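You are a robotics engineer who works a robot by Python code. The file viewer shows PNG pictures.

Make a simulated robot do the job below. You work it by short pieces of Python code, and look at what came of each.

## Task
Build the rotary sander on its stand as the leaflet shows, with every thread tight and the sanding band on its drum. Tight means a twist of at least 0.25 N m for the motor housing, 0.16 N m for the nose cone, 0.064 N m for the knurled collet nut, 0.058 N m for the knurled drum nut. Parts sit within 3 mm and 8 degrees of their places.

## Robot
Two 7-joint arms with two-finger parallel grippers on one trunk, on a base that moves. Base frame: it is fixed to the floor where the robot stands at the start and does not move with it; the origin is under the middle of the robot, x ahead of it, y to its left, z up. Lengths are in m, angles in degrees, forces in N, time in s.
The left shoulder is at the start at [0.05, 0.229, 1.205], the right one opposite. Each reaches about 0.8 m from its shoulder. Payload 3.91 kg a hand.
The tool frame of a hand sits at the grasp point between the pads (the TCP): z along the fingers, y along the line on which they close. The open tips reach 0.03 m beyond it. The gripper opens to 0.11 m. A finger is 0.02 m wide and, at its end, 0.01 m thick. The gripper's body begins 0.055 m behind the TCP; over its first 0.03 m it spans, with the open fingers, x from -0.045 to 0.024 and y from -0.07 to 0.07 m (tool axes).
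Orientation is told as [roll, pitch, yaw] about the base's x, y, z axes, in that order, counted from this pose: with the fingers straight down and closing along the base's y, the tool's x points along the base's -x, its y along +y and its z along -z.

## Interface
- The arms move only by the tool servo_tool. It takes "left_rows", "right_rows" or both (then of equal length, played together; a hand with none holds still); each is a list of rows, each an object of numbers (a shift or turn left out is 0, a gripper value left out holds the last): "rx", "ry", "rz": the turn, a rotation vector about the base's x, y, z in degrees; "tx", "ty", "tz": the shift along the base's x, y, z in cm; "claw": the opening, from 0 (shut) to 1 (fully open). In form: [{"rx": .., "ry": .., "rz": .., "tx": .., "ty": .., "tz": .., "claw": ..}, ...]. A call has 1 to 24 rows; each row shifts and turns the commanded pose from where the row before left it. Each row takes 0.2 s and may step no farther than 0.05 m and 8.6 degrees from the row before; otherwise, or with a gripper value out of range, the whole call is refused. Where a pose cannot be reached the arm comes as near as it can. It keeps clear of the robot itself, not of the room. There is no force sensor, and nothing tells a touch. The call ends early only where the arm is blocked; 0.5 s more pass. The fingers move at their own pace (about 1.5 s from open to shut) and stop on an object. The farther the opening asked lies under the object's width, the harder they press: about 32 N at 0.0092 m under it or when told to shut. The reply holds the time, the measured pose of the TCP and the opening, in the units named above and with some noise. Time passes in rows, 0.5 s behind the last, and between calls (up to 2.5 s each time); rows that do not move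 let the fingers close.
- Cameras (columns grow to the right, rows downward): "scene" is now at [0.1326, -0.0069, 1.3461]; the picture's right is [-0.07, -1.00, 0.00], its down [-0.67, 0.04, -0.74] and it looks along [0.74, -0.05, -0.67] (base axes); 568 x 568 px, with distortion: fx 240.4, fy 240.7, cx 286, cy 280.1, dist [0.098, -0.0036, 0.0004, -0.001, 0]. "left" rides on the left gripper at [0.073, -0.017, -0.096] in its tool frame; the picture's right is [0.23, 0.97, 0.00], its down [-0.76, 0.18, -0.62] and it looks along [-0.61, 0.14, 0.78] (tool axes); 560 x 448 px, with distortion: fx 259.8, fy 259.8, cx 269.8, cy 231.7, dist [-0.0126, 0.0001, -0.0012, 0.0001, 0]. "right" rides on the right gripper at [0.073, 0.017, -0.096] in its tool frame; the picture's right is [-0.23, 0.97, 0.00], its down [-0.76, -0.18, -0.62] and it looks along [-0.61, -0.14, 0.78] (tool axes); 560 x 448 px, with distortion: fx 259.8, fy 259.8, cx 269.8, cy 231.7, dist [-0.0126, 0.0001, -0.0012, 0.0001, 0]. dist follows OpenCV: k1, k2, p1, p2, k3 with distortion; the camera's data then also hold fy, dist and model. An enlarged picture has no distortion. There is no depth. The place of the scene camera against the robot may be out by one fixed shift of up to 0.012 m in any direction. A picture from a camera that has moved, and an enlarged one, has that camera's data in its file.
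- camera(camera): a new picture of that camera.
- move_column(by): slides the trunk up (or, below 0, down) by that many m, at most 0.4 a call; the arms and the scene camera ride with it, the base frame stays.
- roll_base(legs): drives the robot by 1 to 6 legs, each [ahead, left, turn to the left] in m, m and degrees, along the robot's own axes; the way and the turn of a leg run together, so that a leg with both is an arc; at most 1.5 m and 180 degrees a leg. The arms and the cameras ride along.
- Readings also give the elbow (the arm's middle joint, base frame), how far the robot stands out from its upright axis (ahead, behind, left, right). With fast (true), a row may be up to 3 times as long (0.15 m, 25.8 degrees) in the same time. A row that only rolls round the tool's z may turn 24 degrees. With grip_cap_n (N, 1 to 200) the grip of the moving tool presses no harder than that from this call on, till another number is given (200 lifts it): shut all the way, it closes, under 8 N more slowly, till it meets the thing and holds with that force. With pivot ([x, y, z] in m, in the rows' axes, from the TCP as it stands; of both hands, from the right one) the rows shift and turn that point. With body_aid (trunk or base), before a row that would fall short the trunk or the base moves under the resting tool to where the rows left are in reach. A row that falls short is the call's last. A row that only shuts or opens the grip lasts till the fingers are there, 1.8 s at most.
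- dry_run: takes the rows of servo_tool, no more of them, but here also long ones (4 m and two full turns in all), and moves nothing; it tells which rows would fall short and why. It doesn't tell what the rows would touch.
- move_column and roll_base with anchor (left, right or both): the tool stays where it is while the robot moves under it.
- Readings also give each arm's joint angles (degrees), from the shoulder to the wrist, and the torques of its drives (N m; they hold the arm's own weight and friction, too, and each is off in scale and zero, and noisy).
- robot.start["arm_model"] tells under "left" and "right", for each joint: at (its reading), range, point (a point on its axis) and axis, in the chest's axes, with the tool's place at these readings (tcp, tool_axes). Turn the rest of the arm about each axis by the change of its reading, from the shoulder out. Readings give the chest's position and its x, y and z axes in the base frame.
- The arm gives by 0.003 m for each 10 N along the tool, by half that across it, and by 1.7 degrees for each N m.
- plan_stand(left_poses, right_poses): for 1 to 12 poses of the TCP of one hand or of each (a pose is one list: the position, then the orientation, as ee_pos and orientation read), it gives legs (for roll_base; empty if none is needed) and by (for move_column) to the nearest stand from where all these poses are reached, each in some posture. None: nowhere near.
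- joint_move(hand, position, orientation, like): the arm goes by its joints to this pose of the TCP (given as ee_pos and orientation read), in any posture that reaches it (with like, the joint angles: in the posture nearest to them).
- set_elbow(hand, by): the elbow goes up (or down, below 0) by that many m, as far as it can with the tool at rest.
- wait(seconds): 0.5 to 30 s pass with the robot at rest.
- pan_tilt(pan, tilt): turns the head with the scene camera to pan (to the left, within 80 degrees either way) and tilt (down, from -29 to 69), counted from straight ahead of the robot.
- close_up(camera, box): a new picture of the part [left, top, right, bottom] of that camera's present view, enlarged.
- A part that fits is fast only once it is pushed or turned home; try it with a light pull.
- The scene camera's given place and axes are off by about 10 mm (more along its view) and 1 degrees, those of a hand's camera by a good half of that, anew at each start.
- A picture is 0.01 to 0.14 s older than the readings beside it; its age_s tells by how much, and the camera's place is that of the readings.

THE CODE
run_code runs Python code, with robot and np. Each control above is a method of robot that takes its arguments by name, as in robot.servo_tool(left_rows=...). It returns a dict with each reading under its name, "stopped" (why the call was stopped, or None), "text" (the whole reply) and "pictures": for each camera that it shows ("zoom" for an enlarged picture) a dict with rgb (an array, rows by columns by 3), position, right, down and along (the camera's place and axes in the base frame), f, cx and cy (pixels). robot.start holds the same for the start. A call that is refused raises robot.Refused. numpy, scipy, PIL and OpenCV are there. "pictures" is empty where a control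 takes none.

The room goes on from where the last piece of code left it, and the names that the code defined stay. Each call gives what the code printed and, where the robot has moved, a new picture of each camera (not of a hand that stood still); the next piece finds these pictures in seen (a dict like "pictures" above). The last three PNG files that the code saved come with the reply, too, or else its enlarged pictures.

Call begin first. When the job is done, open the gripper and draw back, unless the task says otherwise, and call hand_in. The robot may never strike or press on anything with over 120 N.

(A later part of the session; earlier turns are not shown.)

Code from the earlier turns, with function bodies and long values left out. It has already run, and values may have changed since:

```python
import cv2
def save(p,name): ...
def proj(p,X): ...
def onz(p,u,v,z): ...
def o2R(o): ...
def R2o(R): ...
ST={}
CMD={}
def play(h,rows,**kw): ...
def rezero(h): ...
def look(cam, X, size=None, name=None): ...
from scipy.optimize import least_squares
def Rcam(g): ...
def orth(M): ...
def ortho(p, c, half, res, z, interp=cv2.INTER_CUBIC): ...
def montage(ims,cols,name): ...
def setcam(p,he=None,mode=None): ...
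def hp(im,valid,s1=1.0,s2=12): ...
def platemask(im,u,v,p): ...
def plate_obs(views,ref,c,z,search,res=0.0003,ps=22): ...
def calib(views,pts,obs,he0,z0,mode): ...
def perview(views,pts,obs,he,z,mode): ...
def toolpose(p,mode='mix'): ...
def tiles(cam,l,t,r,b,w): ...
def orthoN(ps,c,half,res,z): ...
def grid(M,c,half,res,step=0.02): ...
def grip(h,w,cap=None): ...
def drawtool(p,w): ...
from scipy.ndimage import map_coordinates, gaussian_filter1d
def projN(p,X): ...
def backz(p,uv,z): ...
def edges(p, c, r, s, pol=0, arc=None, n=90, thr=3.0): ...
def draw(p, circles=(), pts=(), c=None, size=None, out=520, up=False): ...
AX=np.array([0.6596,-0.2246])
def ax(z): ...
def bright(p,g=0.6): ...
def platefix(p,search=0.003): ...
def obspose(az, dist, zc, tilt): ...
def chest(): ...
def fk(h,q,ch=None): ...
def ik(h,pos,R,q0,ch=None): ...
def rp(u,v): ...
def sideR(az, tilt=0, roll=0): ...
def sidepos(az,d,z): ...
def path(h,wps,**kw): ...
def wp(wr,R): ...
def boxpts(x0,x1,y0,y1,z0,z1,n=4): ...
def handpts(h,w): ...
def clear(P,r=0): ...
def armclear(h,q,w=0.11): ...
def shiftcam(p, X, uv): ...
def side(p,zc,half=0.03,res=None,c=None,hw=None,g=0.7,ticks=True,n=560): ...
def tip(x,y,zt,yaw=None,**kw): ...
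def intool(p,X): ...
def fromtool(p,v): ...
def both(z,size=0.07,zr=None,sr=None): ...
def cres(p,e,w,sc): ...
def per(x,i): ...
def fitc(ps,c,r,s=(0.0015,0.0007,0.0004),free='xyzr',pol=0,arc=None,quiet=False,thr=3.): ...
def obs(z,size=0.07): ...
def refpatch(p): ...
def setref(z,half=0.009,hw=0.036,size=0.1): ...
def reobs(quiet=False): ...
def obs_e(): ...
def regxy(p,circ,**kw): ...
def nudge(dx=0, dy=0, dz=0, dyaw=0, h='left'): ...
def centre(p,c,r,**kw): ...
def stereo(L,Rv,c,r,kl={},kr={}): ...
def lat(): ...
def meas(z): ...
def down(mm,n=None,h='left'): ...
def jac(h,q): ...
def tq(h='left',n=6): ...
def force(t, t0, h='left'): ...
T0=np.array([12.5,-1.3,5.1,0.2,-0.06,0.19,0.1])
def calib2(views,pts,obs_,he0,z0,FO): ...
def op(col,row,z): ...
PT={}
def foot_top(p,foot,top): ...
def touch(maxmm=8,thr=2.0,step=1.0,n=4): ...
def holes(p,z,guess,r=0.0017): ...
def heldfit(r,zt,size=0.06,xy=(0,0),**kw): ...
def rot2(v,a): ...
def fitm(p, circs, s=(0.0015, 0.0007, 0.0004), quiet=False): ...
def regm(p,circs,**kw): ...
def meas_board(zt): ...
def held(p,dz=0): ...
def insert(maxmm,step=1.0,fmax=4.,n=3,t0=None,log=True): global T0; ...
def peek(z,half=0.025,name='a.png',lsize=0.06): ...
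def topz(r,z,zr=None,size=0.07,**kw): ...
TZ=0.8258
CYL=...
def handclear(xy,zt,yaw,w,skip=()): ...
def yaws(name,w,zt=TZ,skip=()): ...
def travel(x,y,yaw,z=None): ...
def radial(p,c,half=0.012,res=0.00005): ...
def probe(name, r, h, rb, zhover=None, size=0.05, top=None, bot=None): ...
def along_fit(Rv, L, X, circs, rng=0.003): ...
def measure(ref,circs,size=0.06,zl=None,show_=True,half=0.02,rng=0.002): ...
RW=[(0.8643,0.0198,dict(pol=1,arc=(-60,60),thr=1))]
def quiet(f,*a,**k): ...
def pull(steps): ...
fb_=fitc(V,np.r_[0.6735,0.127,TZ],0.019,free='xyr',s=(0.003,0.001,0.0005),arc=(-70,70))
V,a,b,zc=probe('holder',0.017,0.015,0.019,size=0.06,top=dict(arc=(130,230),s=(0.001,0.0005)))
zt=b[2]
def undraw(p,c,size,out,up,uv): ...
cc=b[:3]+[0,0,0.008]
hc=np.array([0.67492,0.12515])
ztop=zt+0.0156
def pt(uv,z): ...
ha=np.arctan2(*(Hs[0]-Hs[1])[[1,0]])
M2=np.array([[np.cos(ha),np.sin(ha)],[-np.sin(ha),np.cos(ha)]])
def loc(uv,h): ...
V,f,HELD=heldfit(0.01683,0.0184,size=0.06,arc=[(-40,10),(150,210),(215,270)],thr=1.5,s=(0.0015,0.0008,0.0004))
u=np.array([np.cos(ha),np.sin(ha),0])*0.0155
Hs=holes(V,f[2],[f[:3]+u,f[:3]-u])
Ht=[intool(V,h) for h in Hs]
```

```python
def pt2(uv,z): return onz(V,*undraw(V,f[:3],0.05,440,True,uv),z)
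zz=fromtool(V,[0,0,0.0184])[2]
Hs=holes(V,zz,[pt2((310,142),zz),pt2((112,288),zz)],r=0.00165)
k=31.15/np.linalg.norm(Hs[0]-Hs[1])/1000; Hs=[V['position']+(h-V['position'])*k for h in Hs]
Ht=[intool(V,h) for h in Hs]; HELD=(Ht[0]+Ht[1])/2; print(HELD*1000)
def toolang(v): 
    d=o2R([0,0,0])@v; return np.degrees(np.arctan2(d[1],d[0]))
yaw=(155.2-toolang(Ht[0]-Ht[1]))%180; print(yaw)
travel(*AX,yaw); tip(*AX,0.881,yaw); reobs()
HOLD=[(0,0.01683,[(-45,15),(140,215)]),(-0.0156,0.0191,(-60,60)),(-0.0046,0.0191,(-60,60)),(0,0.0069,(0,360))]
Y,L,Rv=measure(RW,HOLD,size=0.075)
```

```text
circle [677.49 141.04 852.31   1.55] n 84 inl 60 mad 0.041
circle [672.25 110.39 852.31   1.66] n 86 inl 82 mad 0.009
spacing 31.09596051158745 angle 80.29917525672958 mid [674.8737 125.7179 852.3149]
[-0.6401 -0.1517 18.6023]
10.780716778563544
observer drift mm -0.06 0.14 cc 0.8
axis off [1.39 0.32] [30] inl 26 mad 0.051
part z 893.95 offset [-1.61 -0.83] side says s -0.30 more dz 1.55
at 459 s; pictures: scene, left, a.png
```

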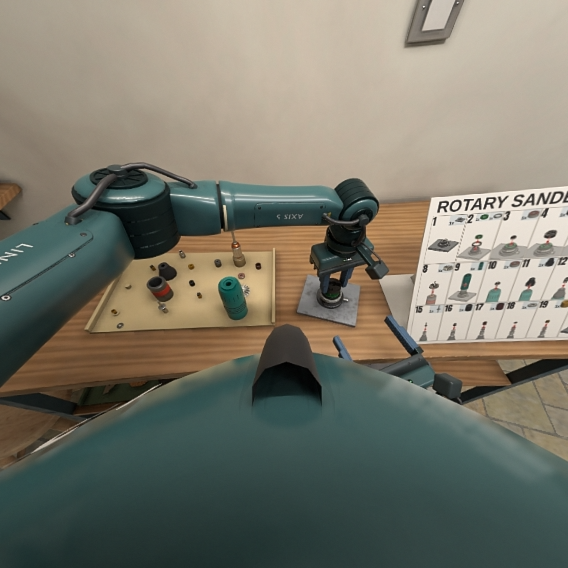

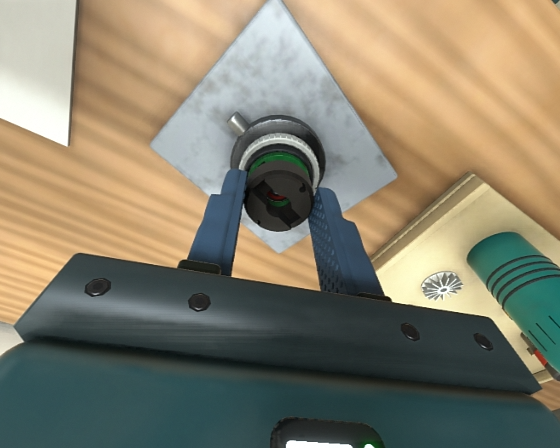

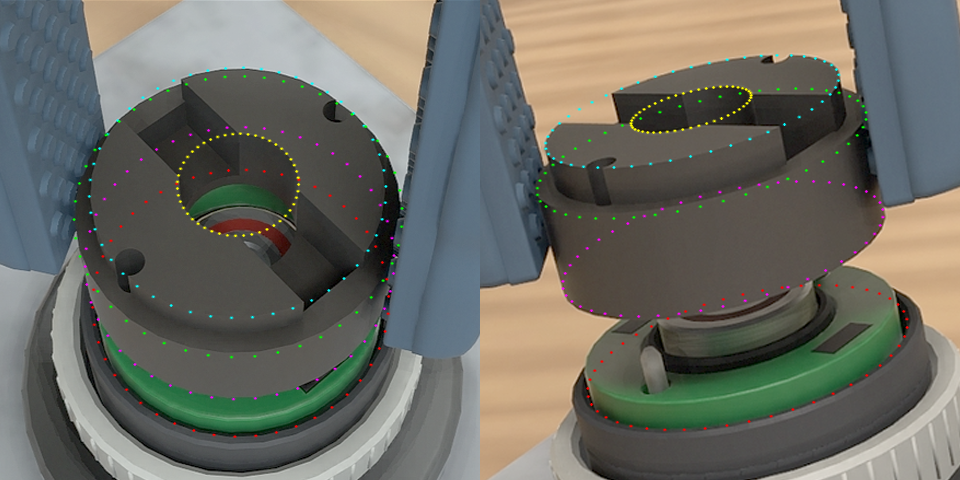

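```python
DZ=[0.0]
def measure(ref,circs,size=0.06,zl=None,show_=True,rng=0.002,wside=0.5,pr=True):
    pos,R=CMD['left']; z=(pos+R@HELD)[2]; zl=zl or (z+ref[0][0])/2
    L=look('left',ax(zl),size=size); Rv=obs(zl,size); L['position']=L['position']+[0,0,DZ[0]]
    for it in range(2):
        cs=regm(L,ref,quiet=True,s=(0.0025,0.001,0.0005) if it==0 else (0.0015,0.0007,0.0004)); X=held(L)
        Y,Y2=quiet(along_fit,Rv,L,X,circs,rng if it==0 else 0.0006); L['position']=L['position']+[0,0,Y[2]-X[2]]; DZ[0]+=Y[2]-X[2]
    Z_=Y*(1-wside)+Y2*wside
    if pr: print('z %.2f off'%(Y[2]*1000),((Z_[:2]-AX)*1000).round(2),'side-left s %+.2f'%((Y2-Y)@obs_e()*1000),'DZ %.1f'%(DZ[0]*1000))
    if show_: montage([draw(bright(L),cs+[np.r_[Y+[0,0,dz],r] for dz,r,_ in circs],c=ax(zl),size=size*0.8,out=480,up=True),draw(bright(Rv),cs+[np.r_[Y2+[0,0,dz],r] for dz,r,_ in circs],c=ax(zl),size=size*0.75,out=480)],2,'a.png')
    return Z_,L,Rv
def align(meas,tol=0.3,n=8,tgt=None):
    tgt=AX if tgt is None else tgt
    for i in range(n):
        Y,L,Rv=meas(); e=(Y[:2]-tgt)*1000
        if np.linalg.norm(e)<tol or i==n-1: return Y,L,Rv
        g=1.0 if np.linalg.norm(e)>1 else 0.6
        if np.linalg.norm(e)>5: print('too far'); return Y,L,Rv
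        play('left',[dict(tx=float(-g*e[0]/10),ty=float(-g*e[1]/10),tz=0.15),dict(tz=-0.15)])
play('left',[dict(tx=0.15,ty=0.06,tz=-0.2),dict(tz=-0.3)])
Y,L,Rv=align(lambda:measure(RW,HOLD,size=0.075))
u=np.array([np.cos(np.radians(155.2)),np.sin(np.radians(155.2)),0])*0.01557
Hs=holes(L,Y[2],[Y+u,Y-u],r=0.00165)
```

```text
z 888.00 off [2.4 2.7] side-left s +0.90 DZ 0.6
z 888.55 off [-1.85 -3.16] side-left s -0.20 DZ 1.2
z 888.85 off [0.14 0.2 ] side-left s -0.20 DZ 1.5
circle [ 645.58 -217.98  888.85    1.66] n 89 inl 86 mad 0.01
circle [ 673.95 -231.04  888.85    1.65] n 79 inl 64 mad 0.014
spacing 31.237982292888397 angle 155.28083383937582 mid [ 659.763  -224.508   888.8478]
at 461 s; pictures: scene, left, a.png
```

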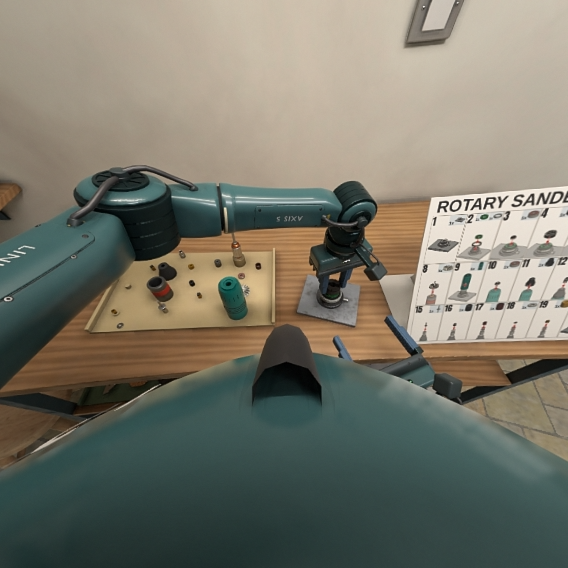

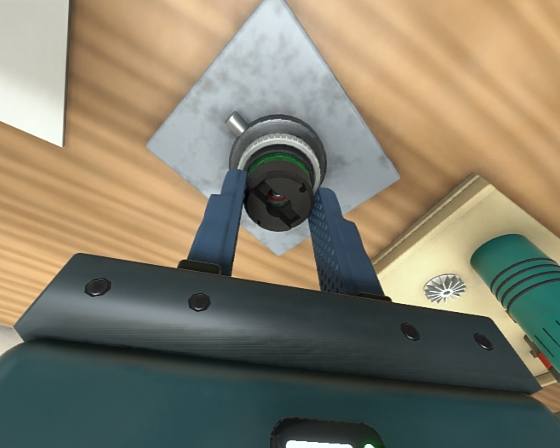

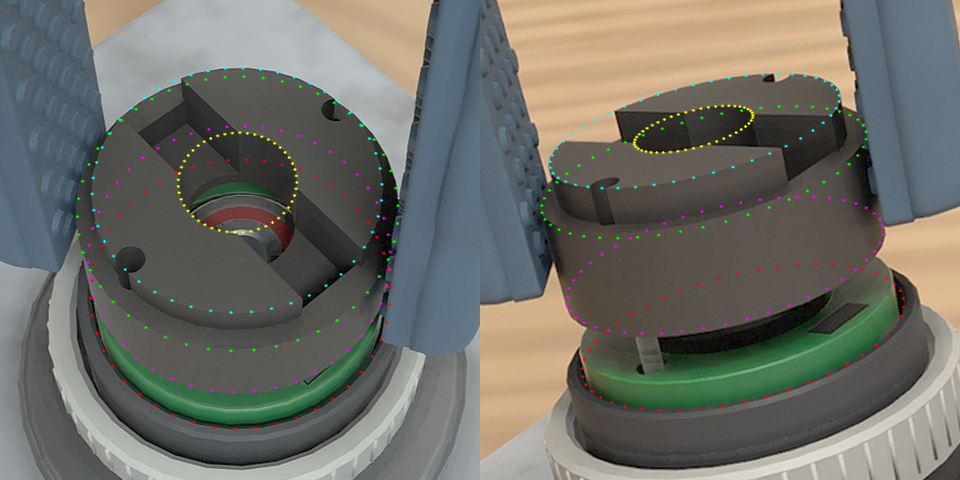

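```python
DXY=np.zeros(2)
def measure(ref,circs,size=0.06,zl=None,show_=True,rng=0.002,wside=0.5,pr=True,s0=0.0013):
    pos,R=CMD['left']; z=(pos+R@HELD)[2]; zl=zl or (z+ref[0][0])/2
    L=look('left',ax(zl),size=size); Rv=obs(zl,size); p0=L['position'].copy(); L['position']=p0+np.r_[DXY,DZ[0]]
    for it in range(2):
        cs=regm(L,ref,quiet=True,s=(s0,0.0008,0.0004) if it==0 else (0.001,0.0006,0.0004)); X=held(L)
        Y,Y2=quiet(along_fit,Rv,L,X,circs,rng if it==0 else 0.0006); d=Y-X; d[:2]=0
        o=L['position']; tg=ax(ref[0][0]); L['position']=o+(o-tg)/(o[2]-tg[2])*d[2]
    DXY[:]=(L['position']-p0)[:2]; DZ[0]=(L['position']-p0)[2]
    Z_=Y*(1-wside)+Y2*wside; sres=(Y2-Y)@obs_e()*1000; L['sres']=sres
    if pr: print('z %.2f off'%(Y[2]*1000),((Z_[:2]-AX)*1000).round(2),'side-left s %+.2f'%sres,'hand err',(np.r_[DXY,DZ]*1000).round(1))
    if show_: montage([draw(bright(L),cs+[np.r_[Y+[0,0,dz],r] for dz,r,_ in circs],c=ax(zl),size=size*0.8,out=480,up=True),draw(bright(Rv),cs+[np.r_[Y2+[0,0,dz],r] for dz,r,_ in circs],c=ax(zl),size=size*0.75,out=480)],2,'a.png')
    return Z_,L,Rv
def align(meas,tol=0.3,n=8,tgt=None,first=3.0):
    tgt=AX if tgt is None else tgt
    for i in range(n):
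        Y,L,Rv=meas(); e=(Y[:2]-tgt)*1000
        if np.linalg.norm(e)<tol or i==n-1: return Y,L,Rv
        g=1.0 if np.linalg.norm(e)>1 else 0.6
        if np.linalg.norm(e)>(first if i==0 else 1.6) or abs(L.get('sres',0))>0.75: print('doubtful'); return Y,L,Rv
        play('left',[dict(tx=float(-g*e[0]/10),ty=float(-g*e[1]/10),tz=0.15),dict(tz=-0.15)])
insert(10,fmax=7); L,Rv=peek(0.875)
```

```text
1:(0.4,-0.3,-0.1) 2:(1.3,-0.2,-0.3) 3:(0.4,-0.4,-0.2) 4:(0.1,0.0,0.4) 5:(0.3,0.0,-0.2) 6:(0.2,0.0,2.1) 7:(-0.1,0.5,4.6) 8:(-0.1,0.4,4.5) 9:(-0.4,1.3,8.9)
tip z cmd 867.0 dev [-2.3 -0.1  5.2]
at 476 s; pictures: scene, right, left, a.png
```

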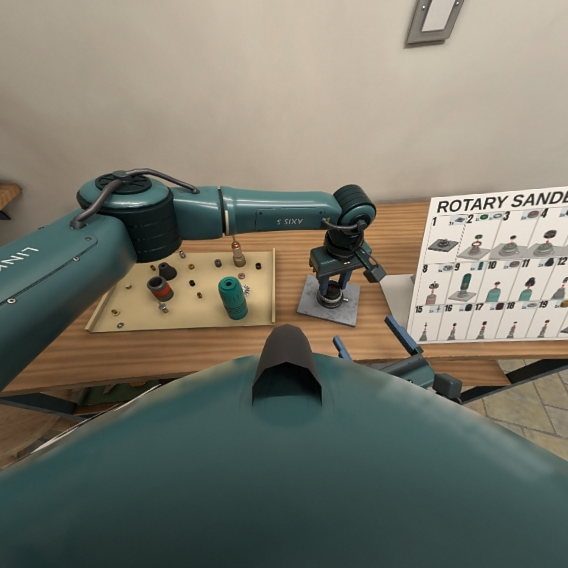

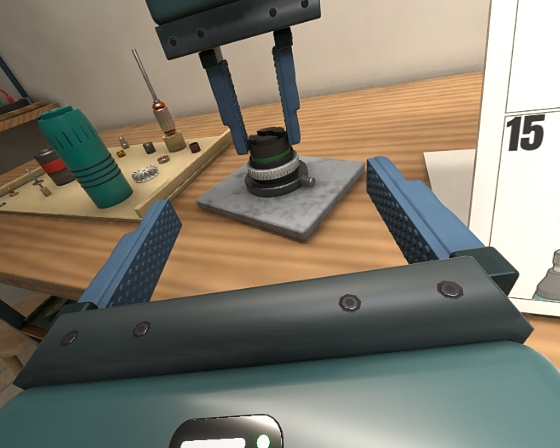

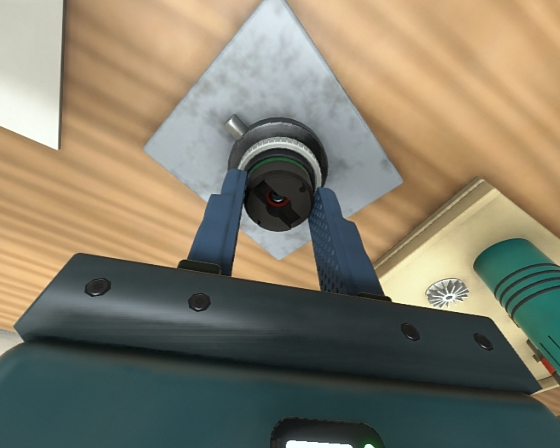

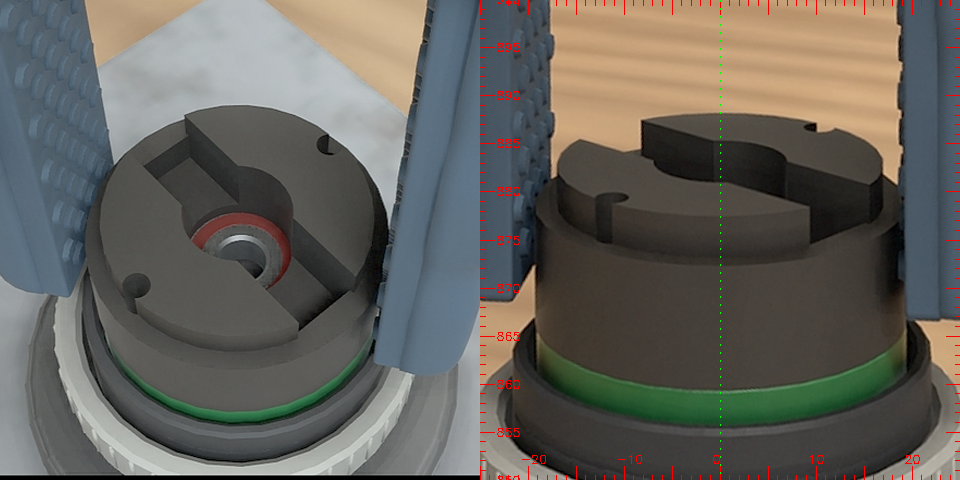

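```python
pull([3]); grip('left',0.046); down(-25,3); reobs()
Rv=obs(0.88,0.06); Y,Y2=along_fit(Rv,dict(position=ax(1.0)),ax(0.883),HOLD); ZH=Y[2]
L=look('left',ax(0.878),size=0.06); L['position']=L['position']+[0,0,0.0012]
u=np.array([np.cos(np.radians(155.2)),np.sin(np.radians(155.2)),0])*0.01557
cs=regm(L,RW+[(ZH,0.01683,dict(arc=[(-45,15),(140,215)]))],s=(0.002,0.001,0.0005)); Hs=holes(L,ZH,[ax(ZH)+u,ax(ZH)-u],r=0.00165)
HC=(Hs[0]+Hs[1])/2; HA=np.degrees(np.arctan2(*(Hs[0]-Hs[1])[[1,0]]))
save(draw(bright(L,0.5),cs,Hs,c=ax(0.878),size=0.05,out=440,up=True),'a.png')
del CYL['holder'],CYL['bearB']
grip('left',0.02); yaws('brushA',0.018)
travel(*PT['brushA'][:2],-10); tip(*PT['brushA'][:2],0.86); V=look('left',PT['brushA']-[0,0,0.008])
save(ortho(bright(V),PT['brushA'],0.02,0.00008,0.843)[0],'b.png')
```

```text
+3:(0.2,0.2,2.6) [-2.3 -0.1  2.2]
observer drift mm 0.05 -0.18 cc 0.8
part z 883.55 offset [0. 0.] side says s -0.20 more dz 0.55
axis off [0.43 0.03] [8, 18] inl 18 mad 0.05
circle [ 645.37 -218.41  883.55    1.66] n 52 inl 36 mad 0.032
circle [ 673.43 -231.02  883.55    1.17] n 28 inl 24 mad 0.022
spacing 30.7623193036959 angle 155.79444895447756 mid [ 659.3971 -224.7171  883.55  ]
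brushA -30:15drum -15:16housing 0:18housing 15:2housing 30:-21housing 45:-26housing 60:-26housing 75:-4housing 90:14drum 105:15drum 120:16drum 135:14drum 150:15drum 165:15housing 180:4housing 195:5housing 210:19housing 225:28drum 240:23drum 255:17drum 270:14drum
at 486 s; pictures: scene, right, left, a.png, b.png
```

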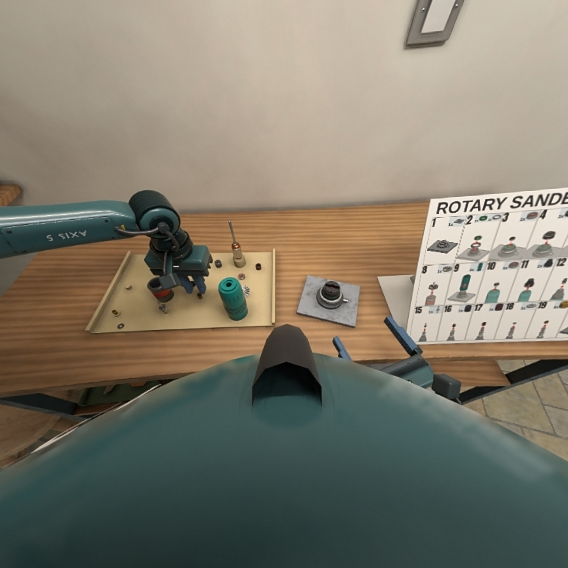

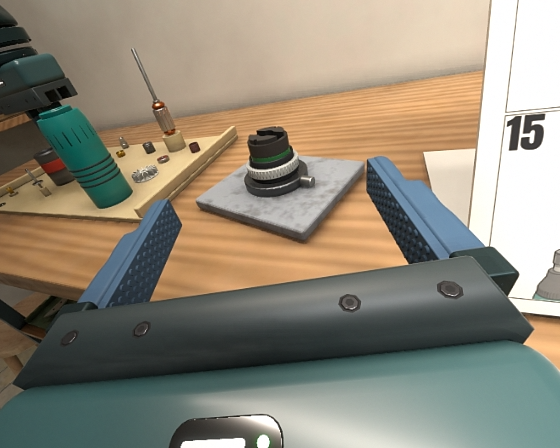

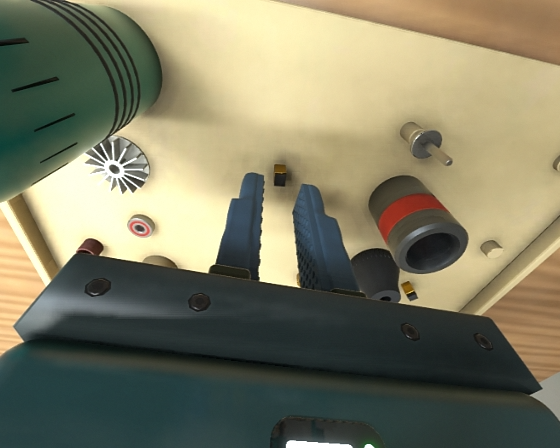

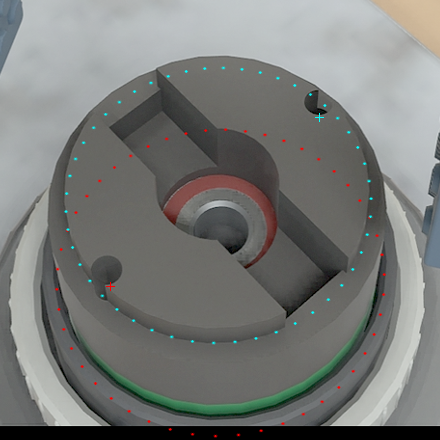

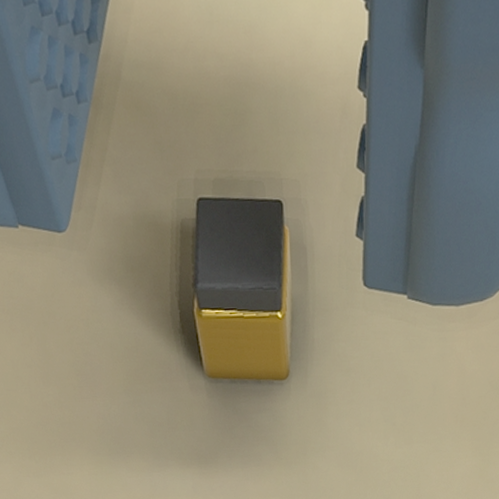

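```python
def xf(P,w):
    c_,s_=np.cos(np.radians(w[3])),np.sin(np.radians(w[3])); k=w[4] if len(w)>4 else 1
    P=np.asarray(P,float); return np.stack([w[0]+k*(c_*P[...,0]-s_*P[...,1]),w[1]+k*(s_*P[...,0]+c_*P[...,1]),w[2]+P[...,2]],-1)/1000
def sample(segs,sp=0.5,trim=0.6):
    P=[];T=[]
    for a_,b_ in segs:
        a_,b_=np.array(a_,float),np.array(b_,float); L_=np.linalg.norm(b_-a_); t=(b_-a_)/L_
        for s in np.arange(min(trim,L_/2),L_-min(trim,L_/2)+1e-6,sp): P.append(a_+t*s); T.append(t)
    return np.array(P),np.array(T)
def arcseg(r,z,a0,a1,st=6): 
    A=np.radians(np.arange(a0,a1+1e-6,st)); return [((r*np.cos(a),r*np.sin(a),z),(r*np.cos(b),r*np.sin(b),z)) for a,b in zip(A[:-1],A[1:])]
def prep(p):
    if '_b' not in p: p['_b']=cv2.GaussianBlur(np.sqrt(p['rgb'].astype(np.float32))*16,(0,0),0.6)
    return p['_b']
def fitw(ps,segs,w,free='xya',s=(1.2,0.6,0.35),thr=1.5,quiet=False):
    # segs in mm in a frame w=(x,y,z in mm, angle, scale)
    if isinstance(ps,dict): ps=[ps]; segs=[segs]
    w=np.r_[w,1.][:5].astype(float); idx=['xyzak'.index(k) for k in free]; SM=[sample(sg) for sg in segs]; w0=w.copy()
    for ss in s:
        E=[]
        for p,(P,T) in zip(ps,SM):
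            B=prep(p); mm=np.linalg.norm(p['position']-w[:3]/1000)/p['f']*1000
            u=projN(p,xf(P,w)); t=projN(p,xf(P+T*0.1,w))-u; nrm=np.c_[t[:,1],-t[:,0]]/np.linalg.norm(t,axis=1)[:,None]
            rr=np.arange(-ss/mm,ss/mm+.3,1/3); uv=u[:,None]+nrm[:,None]*rr[None,:,None]
            I=np.stack([map_coordinates(B[...,k],[uv[...,1],uv[...,0]],order=1,mode='nearest') for k in range(3)],-1)
            g=np.linalg.norm(gaussian_filter1d(I,1.5,axis=1,order=1,mode='nearest')*3,axis=-1)/1.73
            k=g[:,1:-1].argmax(1)+1; i=np.arange(len(u)); den=g[i,k-1]-2*g[i,k]+g[i,k+1]; ok=(g[i,k]>thr)&(k>1)&(k<len(rr)-2)&(den<0)
            re=rr[k]+np.clip(0.5*(g[i,k-1]-g[i,k+1])/np.where(den<0,den,-1),-1,1)/3
            E.append((p,P[ok],(u+nrm*re[:,None])[ok],nrm[ok],mm))
        def f(x):
            v=w.copy(); v[idx]=x; return np.concatenate([((projN(p,xf(P,v))-e)*nrm).sum(1)*mm for p,P,e,nrm,mm in E if len(P)])
        bd=np.array([6,6,6,15,0.3]); w[idx]=least_squares(f,w[idx],loss='cauchy',f_scale=max(0.06,ss/6),bounds=((w0-bd)[idx],(w0+bd)[idx])).x
    e=f(w[idx])
    if not quiet: print('wire',w.round(2),'of',sum(len(P) for P,_ in SM),'inl',int((abs(e)<0.12).sum()),'mad',np.median(abs(e)).round(3))
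    return w
def square(h,z): C_=[(h,h,z),(-h,h,z),(-h,-h,z),(h,-h,z)]; return [(C_[i],C_[(i+1)%4]) for i in range(4)]
def draww(p,items,c,size,out=480,up=False,g=0.6):
    im=draw(bright(p,g),c=c,size=size,out=out); u=proj(p,c); w_=size*p['f']/((np.array(c)-p['position'])@p['along']); k=out/w_; o=u-w_/2
    cols=[(255,0,0),(0,255,255),(255,0,255),(0,255,0)]
    for n,(segs,w) in enumerate(items):
        for uv in (projN(p,xf(sample(segs,0.7,0.2)[0],w))-o)*k: cv2.circle(im,tuple(int(x) for x in np.round(uv*16)),12,cols[n%4],-1,cv2.LINE_AA,4)
    return np.ascontiguousarray(im[::-1,::-1]) if up else im
w=fitw(V,square(3.5,0),[PT['brushA'][0]*1000+0.5,PT['brushA'][1]*1000+0.7,843,0],'xyak')
tip(w[0]/1000,w[1]/1000,TZ+0.003,0); F=touch(thr=1.5); zc=CMD['left'][0][2]-0.03+F[2]*0.00042; print(zc)
V=look('left',np.r_[w[:2]/1000,TZ+0.008]); zt=fromtool(V,[0,0,0.03])[2]*1000
save(draww(V,[(square(3.9,0),[w[0],w[1],zt,0]),(square(3.5,17),[w[0],w[1],zt,0])],np.r_[w[:2],zt+8]/1000,0.025,600,True),'a.png')
```

```text
wire [716.39  94.78 843.    -1.03   1.02] of 48 inl 38 mad 0.035
touch after 3.0 F [0.2 0.4 2.4] tip z cmd 825.8
0.8267918805434618
at 494 s; pictures: scene, left, a.png
```

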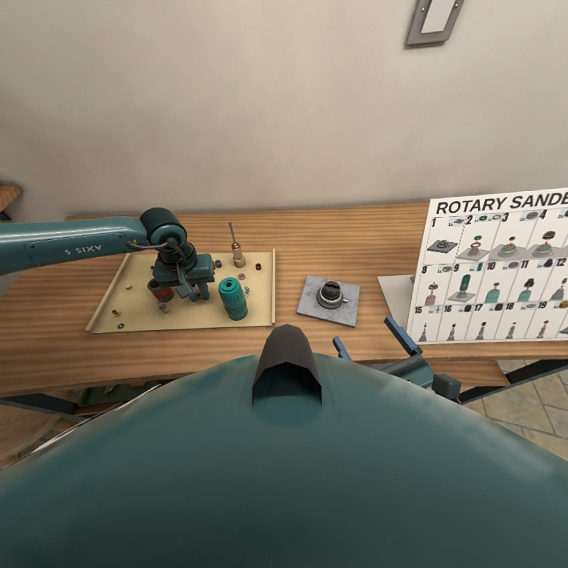

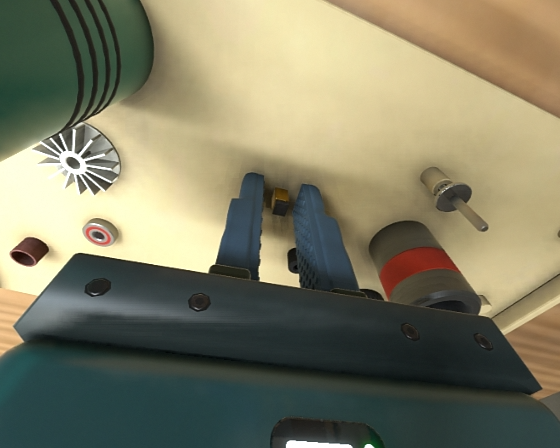

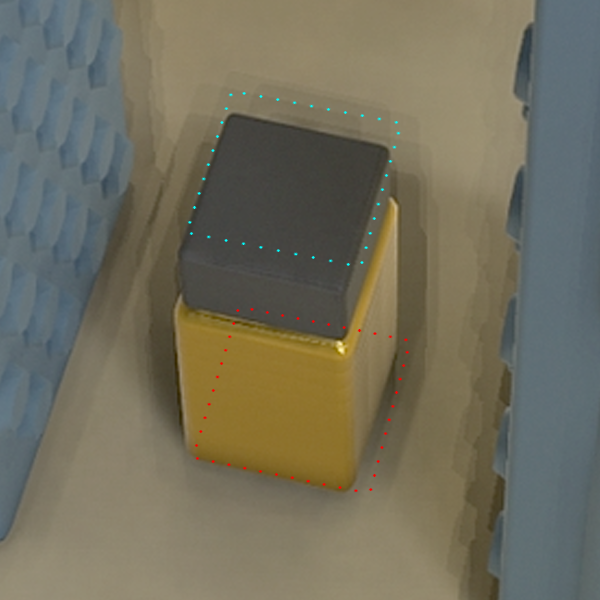

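```python
h_=3.8
base=[((-h_,h_,0),(-h_,-h_,0)),((-h_,-h_,0),(h_,-h_,0)),((-h_,h_,0),(-h_,h_,10)),((h_,-h_,0),(h_,-h_,10))]
wb=fitw(V,base,[w[0],w[1]+0.3,zt,-1],'xyak',s=(0.7,0.4,0.3))
for hh in(15,15.5,16): wt=fitw(V,square(3.5,0),[wb[0],wb[1],zt+hh,-1],'xyak',s=(0.8,0.5,0.3))
wm=fitw(V,square(h_,0)[1:3],[wb[0],wb[1],zt+11,wb[3],wb[4]],'z',s=(0.6,0.4,0.3))
save(draww(V,[(base,wb),(square(3.5,0),wt),(square(h_,0),wm)],np.r_[w[:2],zt+8]/1000,0.025,500,True),'a.png')
```

```text
wire [716.06  95.16 825.8   -2.4    0.97] of 62 inl 58 mad 0.02
wire [716.43  94.96 840.8   -1.32   1.06] of 48 inl 37 mad 0.03
wire [716.14  94.88 841.3   -0.91   1.05] of 48 inl 43 mad 0.045
wire [715.99  95.04 841.8   -1.57   0.98] of 48 inl 38 mad 0.015
wire [716.06  95.16 837.99  -2.4    0.97] of 26 inl 11 mad 0.139
at 494 s; pictures: a.png
```

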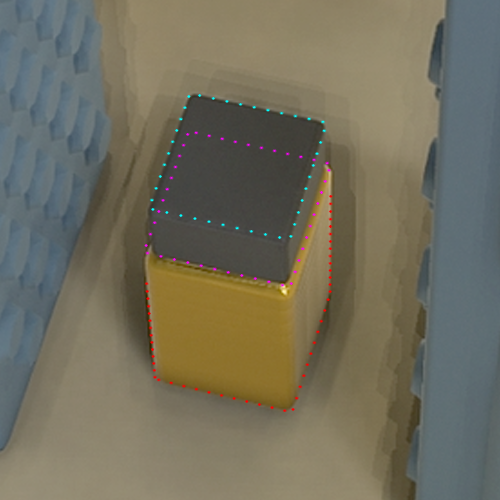

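```python
BRS=square(3.45,0)
def heldw(segs,zt,ang,free='xyza',size=0.03,xy=(0,0),**kw):
    pos,R=CMD['left']; X=pos+R@np.array([xy[0],xy[1],zt]); p=look('left',X,size=size); X=fromtool(p,[xy[0],xy[1],zt])
    w=fitw(p,segs,np.r_[X*1000,R2o(toolpose(p)[1])[2]+ang],free,**kw); v=intool(p,w[:3]/1000); a=(w[3]-R2o(toolpose(p)[1])[2]+180)%360-180
    print('in tool',(v*1000).round(2),'angle',round(a,2),'w',ST['left_gripper_width']); return p,w,v,a
tip(0.71603,0.0951,zc+0.010,-1.5)
V,w,v,a=heldw(BRS,0.024,0)
print(grip('left',0.0,cap=12)); down(-10,2)
V,w,HELD,HANG=heldw(BRS+[((-3.8,3.8,-16),(-3.8,-3.8,-16))],0.024,0,free='xya')
save(draww(V,[(BRS,w)],w[:3]/1000-[0,0,0.006],0.025,400,True),'b.png')
travel(*AX,65.2)
u=np.array([np.cos(np.radians(65.2)),np.sin(np.radians(65.2))]); TG=AX+u*0.011
tip(*TG,0.903,65.2); reobs()
SLOT=[((4.65,s*5.2,0),(4.65,s*16,0)) for s in(1,-1)]+[((-4.65,s*5.2,0),(-4.65,s*16,0)) for s in(1,-1)]
RIM=arcseg(16.83,0,20-90,70+90-90)[:0]+arcseg(16.83,0,-72,-12)+arcseg(16.83,0,12,72)+arcseg(16.83,0,108,168)+arcseg(16.83,0,192,252)
L=look('left',np.r_[TG,0.89],size=0.06); Rv=obs(0.89,0.06); WH=np.r_[AX*1000,ZH*1000,155.2]
montage([draww(L,[(SLOT+RIM,WH),(BRS,np.r_[held(L)*1000,65.2])],np.r_[AX,0.89],0.05,500,True,0.5),draww(Rv,[(SLOT+RIM,WH),(square(3.8,-16),np.r_[held(L)*1000,65.2])],ax(0.89),0.045,500,False,0.5)],2,'a.png')
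```

```text
wire [716.33  95.17 843.11  -1.53   1.  ] of 48 inl 41 mad 0.021
in tool [-0.21  0.05 23.68] angle 0.22 w 0.0197
0.0067
wire [716.61  95.12 852.79  -1.82   1.  ] of 61 inl 27 mad 0.028
in tool [-0.48  0.03 24.  ] angle 0.0 w 0.0064
observer drift mm 0.02 0.18 cc 0.79
at 501 s; pictures: scene, left, b.png, a.png
```

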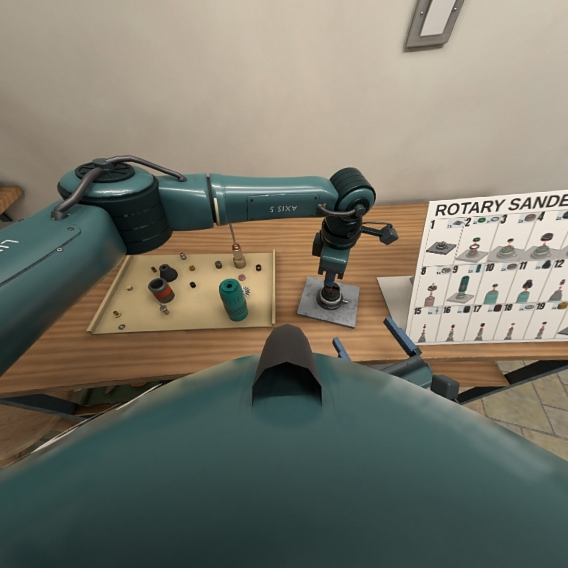

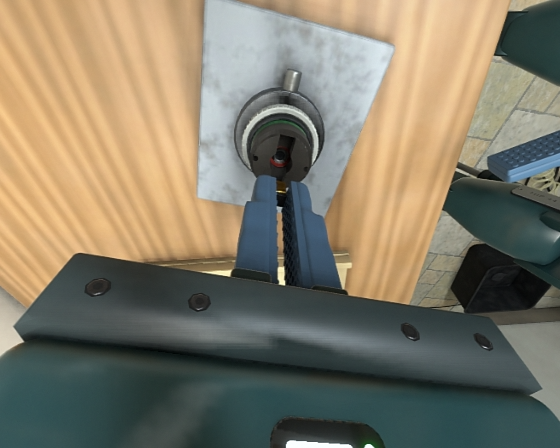

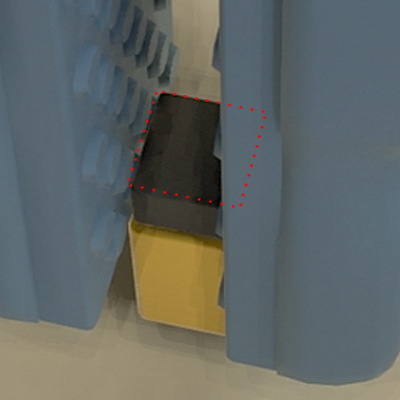

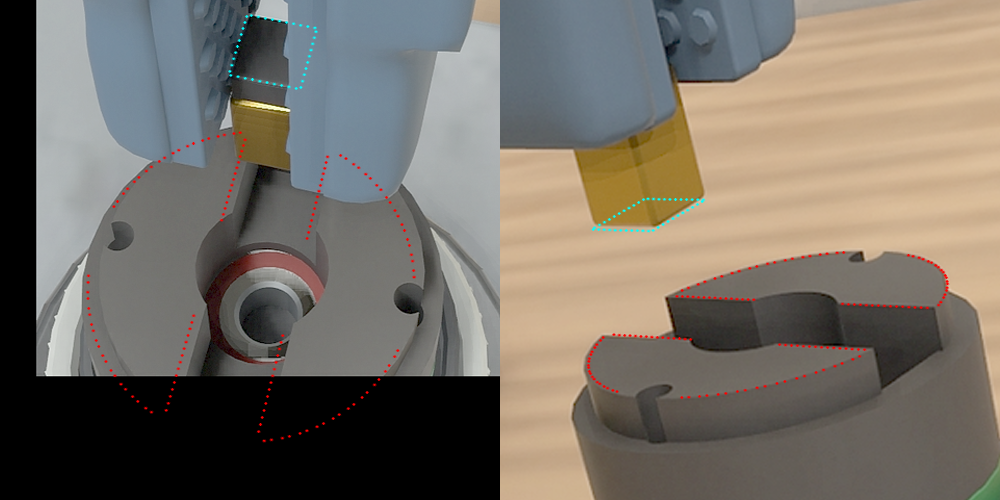

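```python
h_=3.75
BL=[((3.45,3.45,0),(3.45,0,0)),((3.45,3.45,0),(-3.45,3.45,0)),((-h_,h_,-16),(-h_,-1,-16))]
BR=[((-h_,h_,-16),(h_,h_,-16)),((-h_,h_,-16),(-h_,-h_,-16)),((3.65,3.65,-16),(3.65,3.65,-11)),((-3.65,-3.65,-16),(-3.65,-3.65,-11))]
def meas_brush(show_=True,s0=1.2):
    L=look('left',ax(0.886),size=0.075); Rv=obs(0.887,0.06); p0=L['position'].copy(); L['position']=p0+np.r_[DXY,DZ[0]]
    wl=fitw(L,SLOT+RIM,WH,'xya',s=(s0,0.7,0.4),quiet=True); L['position']=L['position']-np.r_[wl[:2]-WH[:2],0]/1000
    wr=fitw(Rv,SLOT+RIM,WH,'yz',s=(0.6,0.35),quiet=True); Rv['position']=Rv['position']-(wr[:3]-WH[:3])/1000
    X=held(L)*1000; ya=R2o(toolpose(L)[1])[2]+HANG
    w=fitw([L,Rv],[BL,BR],np.r_[X,ya],'xyz',s=(1.0,0.6,0.35),quiet=True)
    o=L['position']; tg=ax(ZH); L['position']=o+(o-tg)/(o[2]-tg[2])*(w[2]-X[2])/1000
    w=fitw([L,Rv],[BL,BR],w,'xyz',s=(0.5,0.35),quiet=True)
    DXY[:]=(L['position']-p0)[:2]; DZ[0]=(L['position']-p0)[2]
    d=w[:2]-AX*1000; print('z %.2f radial %.2f across %.2f'%(w[2],d@u,d@[-u[1],u[0]]),'slot angle %.1f brush %.1f'%(wl[3]-90,ya),'held-fit',(held(L)*1000-w[:3]).round(2),'holder in side',(wr[:3]-WH[:3]).round(2))
    if show_: montage([draww(L,[(SLOT+RIM,WH),(BL,w)],np.r_[AX,0.886],0.05,500,True,0.5),draww(Rv,[(SLOT+RIM,WH),(BR,w)],ax(0.887),0.045,500,False,0.5)],2,'a.png')
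    return w[:3]/1000,L,Rv
DXY[:]=0; DZ[0]=0.001
down(6,2); Y,L,Rv=meas_brush(s0=2.0)
```

```text
z 903.58 radial 11.63 across 1.03 slot angle 66.2 brush 65.0 held-fit [0.03 0.02 0.01] holder in side [ 0.    0.14 -0.01]
at 502 s; pictures: scene, left, a.png
```

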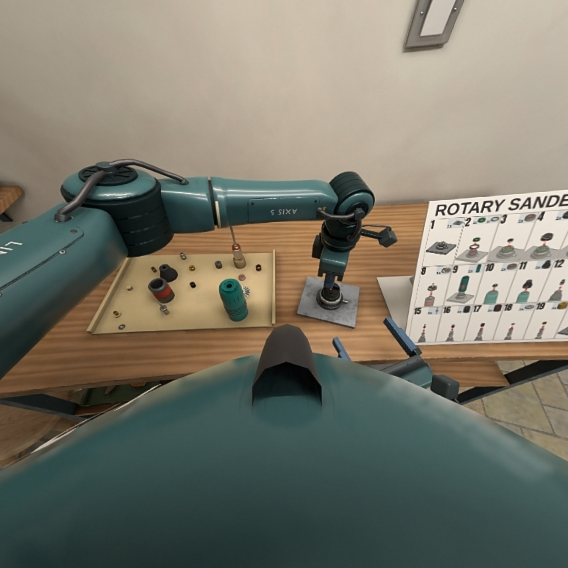

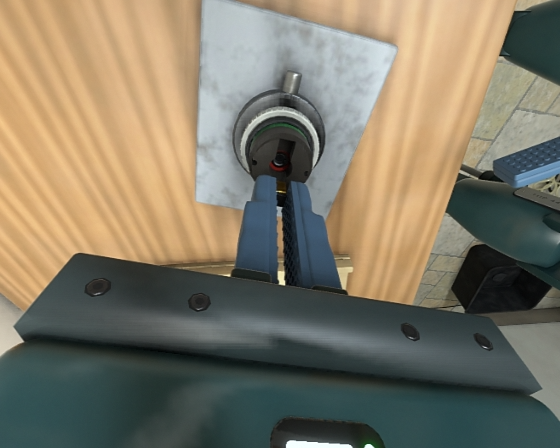

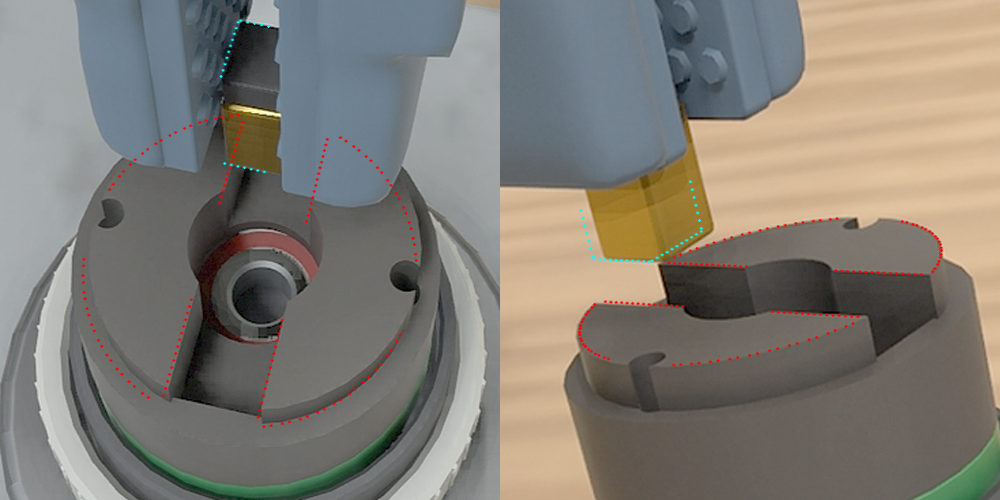

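```python
def coarse(p,segs,w,ax1=(1,0,0),ax2=(0,1,0),r1=2.5,r2=2.5,st=0.1,sp=0.7):
    B=prep(p); P,T=sample(segs,sp,0.3); X=xf(P,w); u_=projN(p,X); t=projN(p,xf(P+T*0.1,w))-u_; nrm=np.c_[t[:,1],-t[:,0]]/np.linalg.norm(t,axis=1)[:,None]
    a1,a2=np.array(ax1,float),np.array(ax2,float); J1=((projN(p,X+a1/1000)-u_)*nrm).sum(1); J2=((projN(p,X+a2/1000)-u_)*nrm).sum(1)
    m=(abs(J1)*r1+abs(J2)*r2).max()+2; rr=np.arange(-m,m,0.25); uv=u_[:,None]+nrm[:,None]*rr[None,:,None]
    I=np.stack([map_coordinates(B[...,k],[uv[...,1],uv[...,0]],order=1,mode='nearest') for k in range(3)],-1)
    g=np.linalg.norm(gaussian_filter1d(I,2.5,axis=1,order=1,mode='nearest')*4,axis=-1)/1.73
    g=np.log1p(g/1.5); g=g-gaussian_filter1d(g,24,axis=1)*0.5
    d1=np.arange(-r1,r1+1e-6,st); d2=np.arange(-r2,r2+1e-6,st)
    k=np.clip(np.round((d1[:,None,None]*J1+d2[None,:,None]*J2+m)/0.25).astype(int),0,len(rr)-1)
    S=g[np.arange(len(P)),k].mean(-1); i,j=np.unravel_index(S.argmax(),S.shape)
    w=np.array(w,float); w[:3]+=d1[i]*a1+d2[j]*a2; return w,S.max()
def meas_brush(show_=True,s0=1.5):
    L=look('left',ax(0.886),size=0.075); Rv=obs(0.887,0.06); p0=L['position'].copy(); L['position']=p0+np.r_[DXY,DZ[0]]
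    wl,sc=coarse(L,SLOT+RIM,WH,r1=s0,r2=s0)
    wl=fitw(L,SLOT+RIM,wl,'xya',s=(0.4,0.3),quiet=True,thr=0.8); L['position']=L['position']-np.r_[wl[:2]-WH[:2],0]/1000
    wr=fitw(Rv,SLOT+RIM,WH,'yz',s=(0.6,0.35),quiet=True); Rv['position']=Rv['position']-(wr[:3]-WH[:3])/1000
    X=held(L)*1000; ya=R2o(toolpose(L)[1])[2]+HANG; o=L['position']*1000
    w,sc2=coarse(Rv,BR,np.r_[X,ya],(X-o)/(X[2]-o[2]),obs_e(),1.5,1.0)
    w=fitw([L,Rv],[BL,BR],w,'xyz',s=(0.6,0.35),quiet=True)
    o=L['position']; tg=ax(ZH); L['position']=o+(o-tg)/(o[2]-tg[2])*(w[2]-X[2])/1000
    w=fitw([L,Rv],[BL,BR],w,'xyz',s=(0.5,0.35),quiet=True)
    DXY[:]=(L['position']-p0)[:2]; DZ[0]=(L['position']-p0)[2]
    d=w[:2]-AX*1000; print('z %.2f radial %.2f across %.2f'%(w[2],d@u,d@[-u[1],u[0]]),'slot angle %.1f brush %.1f'%(wl[3]-90,ya),'held-fit',(held(L)*1000-w[:3]).round(2),'scores %.2f %.2f'%(sc,sc2))
    if show_: montage([draww(L,[(SLOT+RIM,WH),(BL,w)],np.r_[AX,0.886],0.05,500,True,0.5),draww(Rv,[(SLOT+RIM,WH),(BR,w)],ax(0.887),0.045,500,False,0.5)],2,'a.png')
    return w[:3]/1000,L,Rv
DXY[:]=0; DZ[0]=0.001
Y,L,Rv=meas_brush(s0=2.5)
```

```text
z 903.59 radial 10.00 across 1.08 slot angle 66.0 brush 65.0 held-fit [ 0.05  0.01 -0.  ] scores 0.89 2.35
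at 502 s; pictures: a.png
```

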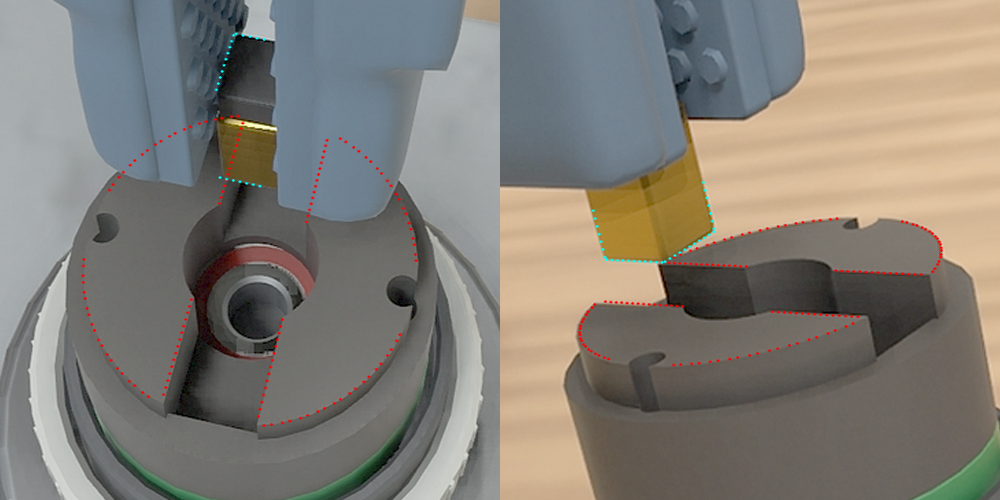

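```python
play('left',[dict(rz=0.9,tz=-0.15)])
Y,L,Rv=align(lambda:meas_brush(),tol=0.35,tgt=TG)
if np.linalg.norm(Y[:2]-TG)<0.0005:
    insert(15,fmax=3); L,Rv=peek(0.885,name='b.png')
```

```text
z 902.66 radial 9.87 across 1.18 slot angle 65.3 brush 65.7 held-fit [ 0.05 -0.03  0.01] scores 0.89 2.15
z 902.63 radial 11.16 across 0.43 slot angle 65.7 brush 65.8 held-fit [ 0.1  -0.04 -0.  ] scores 1.01 2.25
z 902.50 radial 11.34 across 0.40 slot angle 65.1 brush 65.8 held-fit [ 0.03 -0.01 -0.01] scores 1.02 2.26
z 902.39 radial 10.25 across 0.05 slot angle 65.2 brush 65.8 held-fit [-0.02  0.    0.  ] scores 0.96 2.21
z 902.31 radial 11.03 across 0.31 slot angle 65.2 brush 65.8 held-fit [ 0.04 -0.04 -0.  ] scores 0.98 2.29
1:(0.0,0.1,0.6) 2:(0.0,0.1,0.4) 3:(-0.0,0.3,1.6) 4:(0.1,0.1,2.4) 5:(0.0,0.5,4.6)
tip z cmd 890.5 dev [-1.3  0.3  3.3]
at 515 s; pictures: scene, left, a.png, b.png
```

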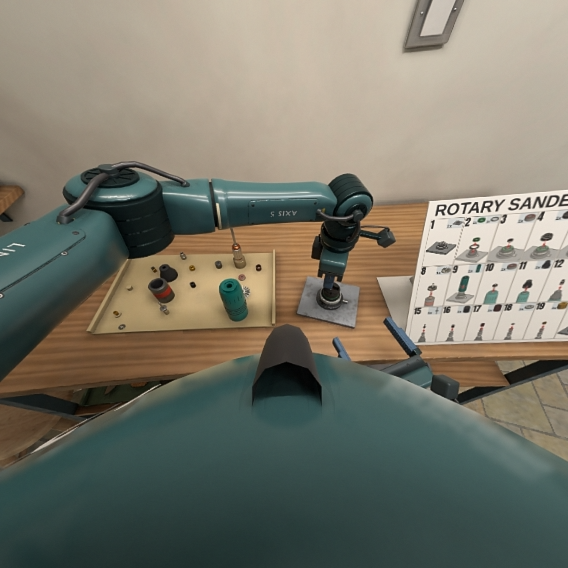

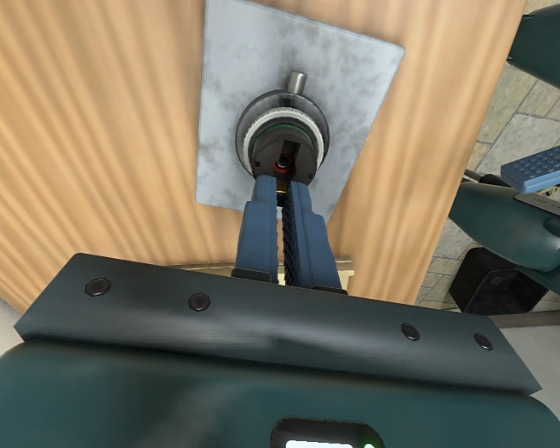

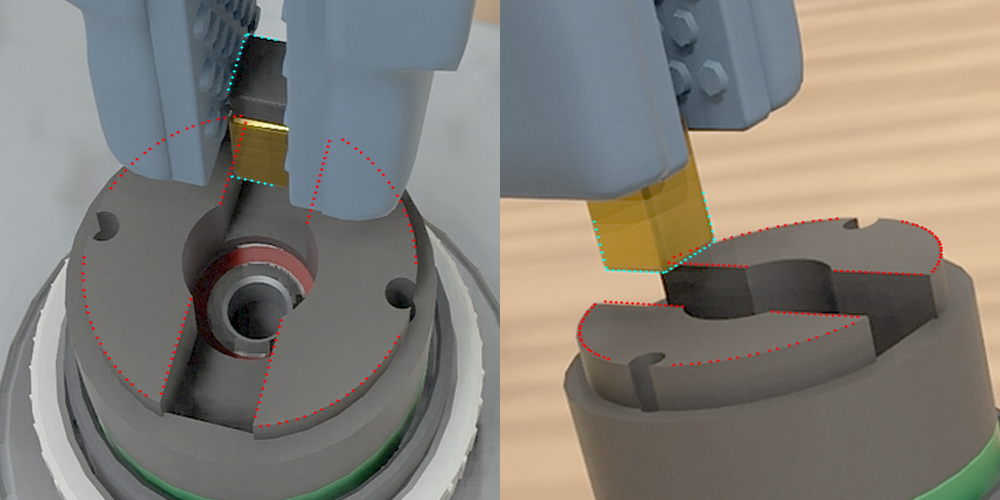

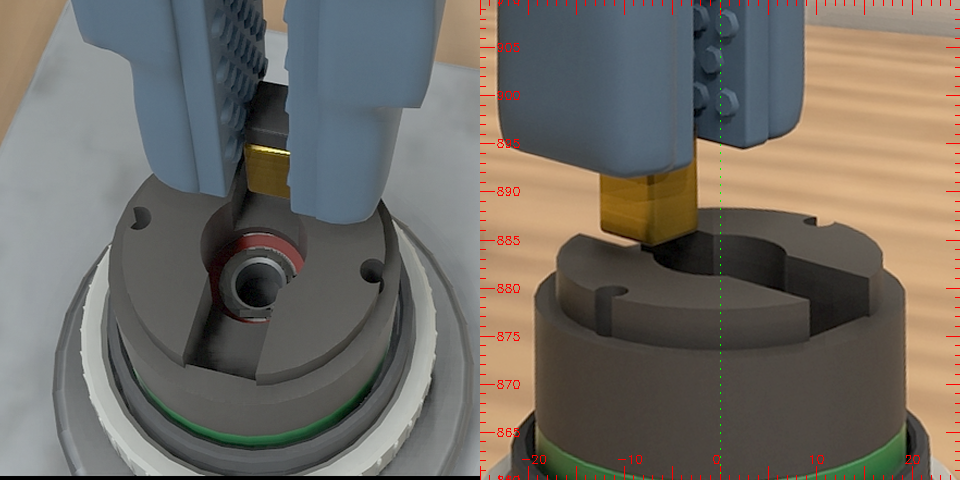

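```python
down(-2); DZ[0]+=0.0005; Y,L,Rv=meas_brush(); print(force(tq(),T0).round(1))
```

```text
z 899.40 radial 11.15 across 0.22 slot angle 65.3 brush 65.8 held-fit [0.   0.02 0.01] scores 0.95 2.16
[-0.1  0.   0.1]
at 517 s; pictures: scene, a.png
```

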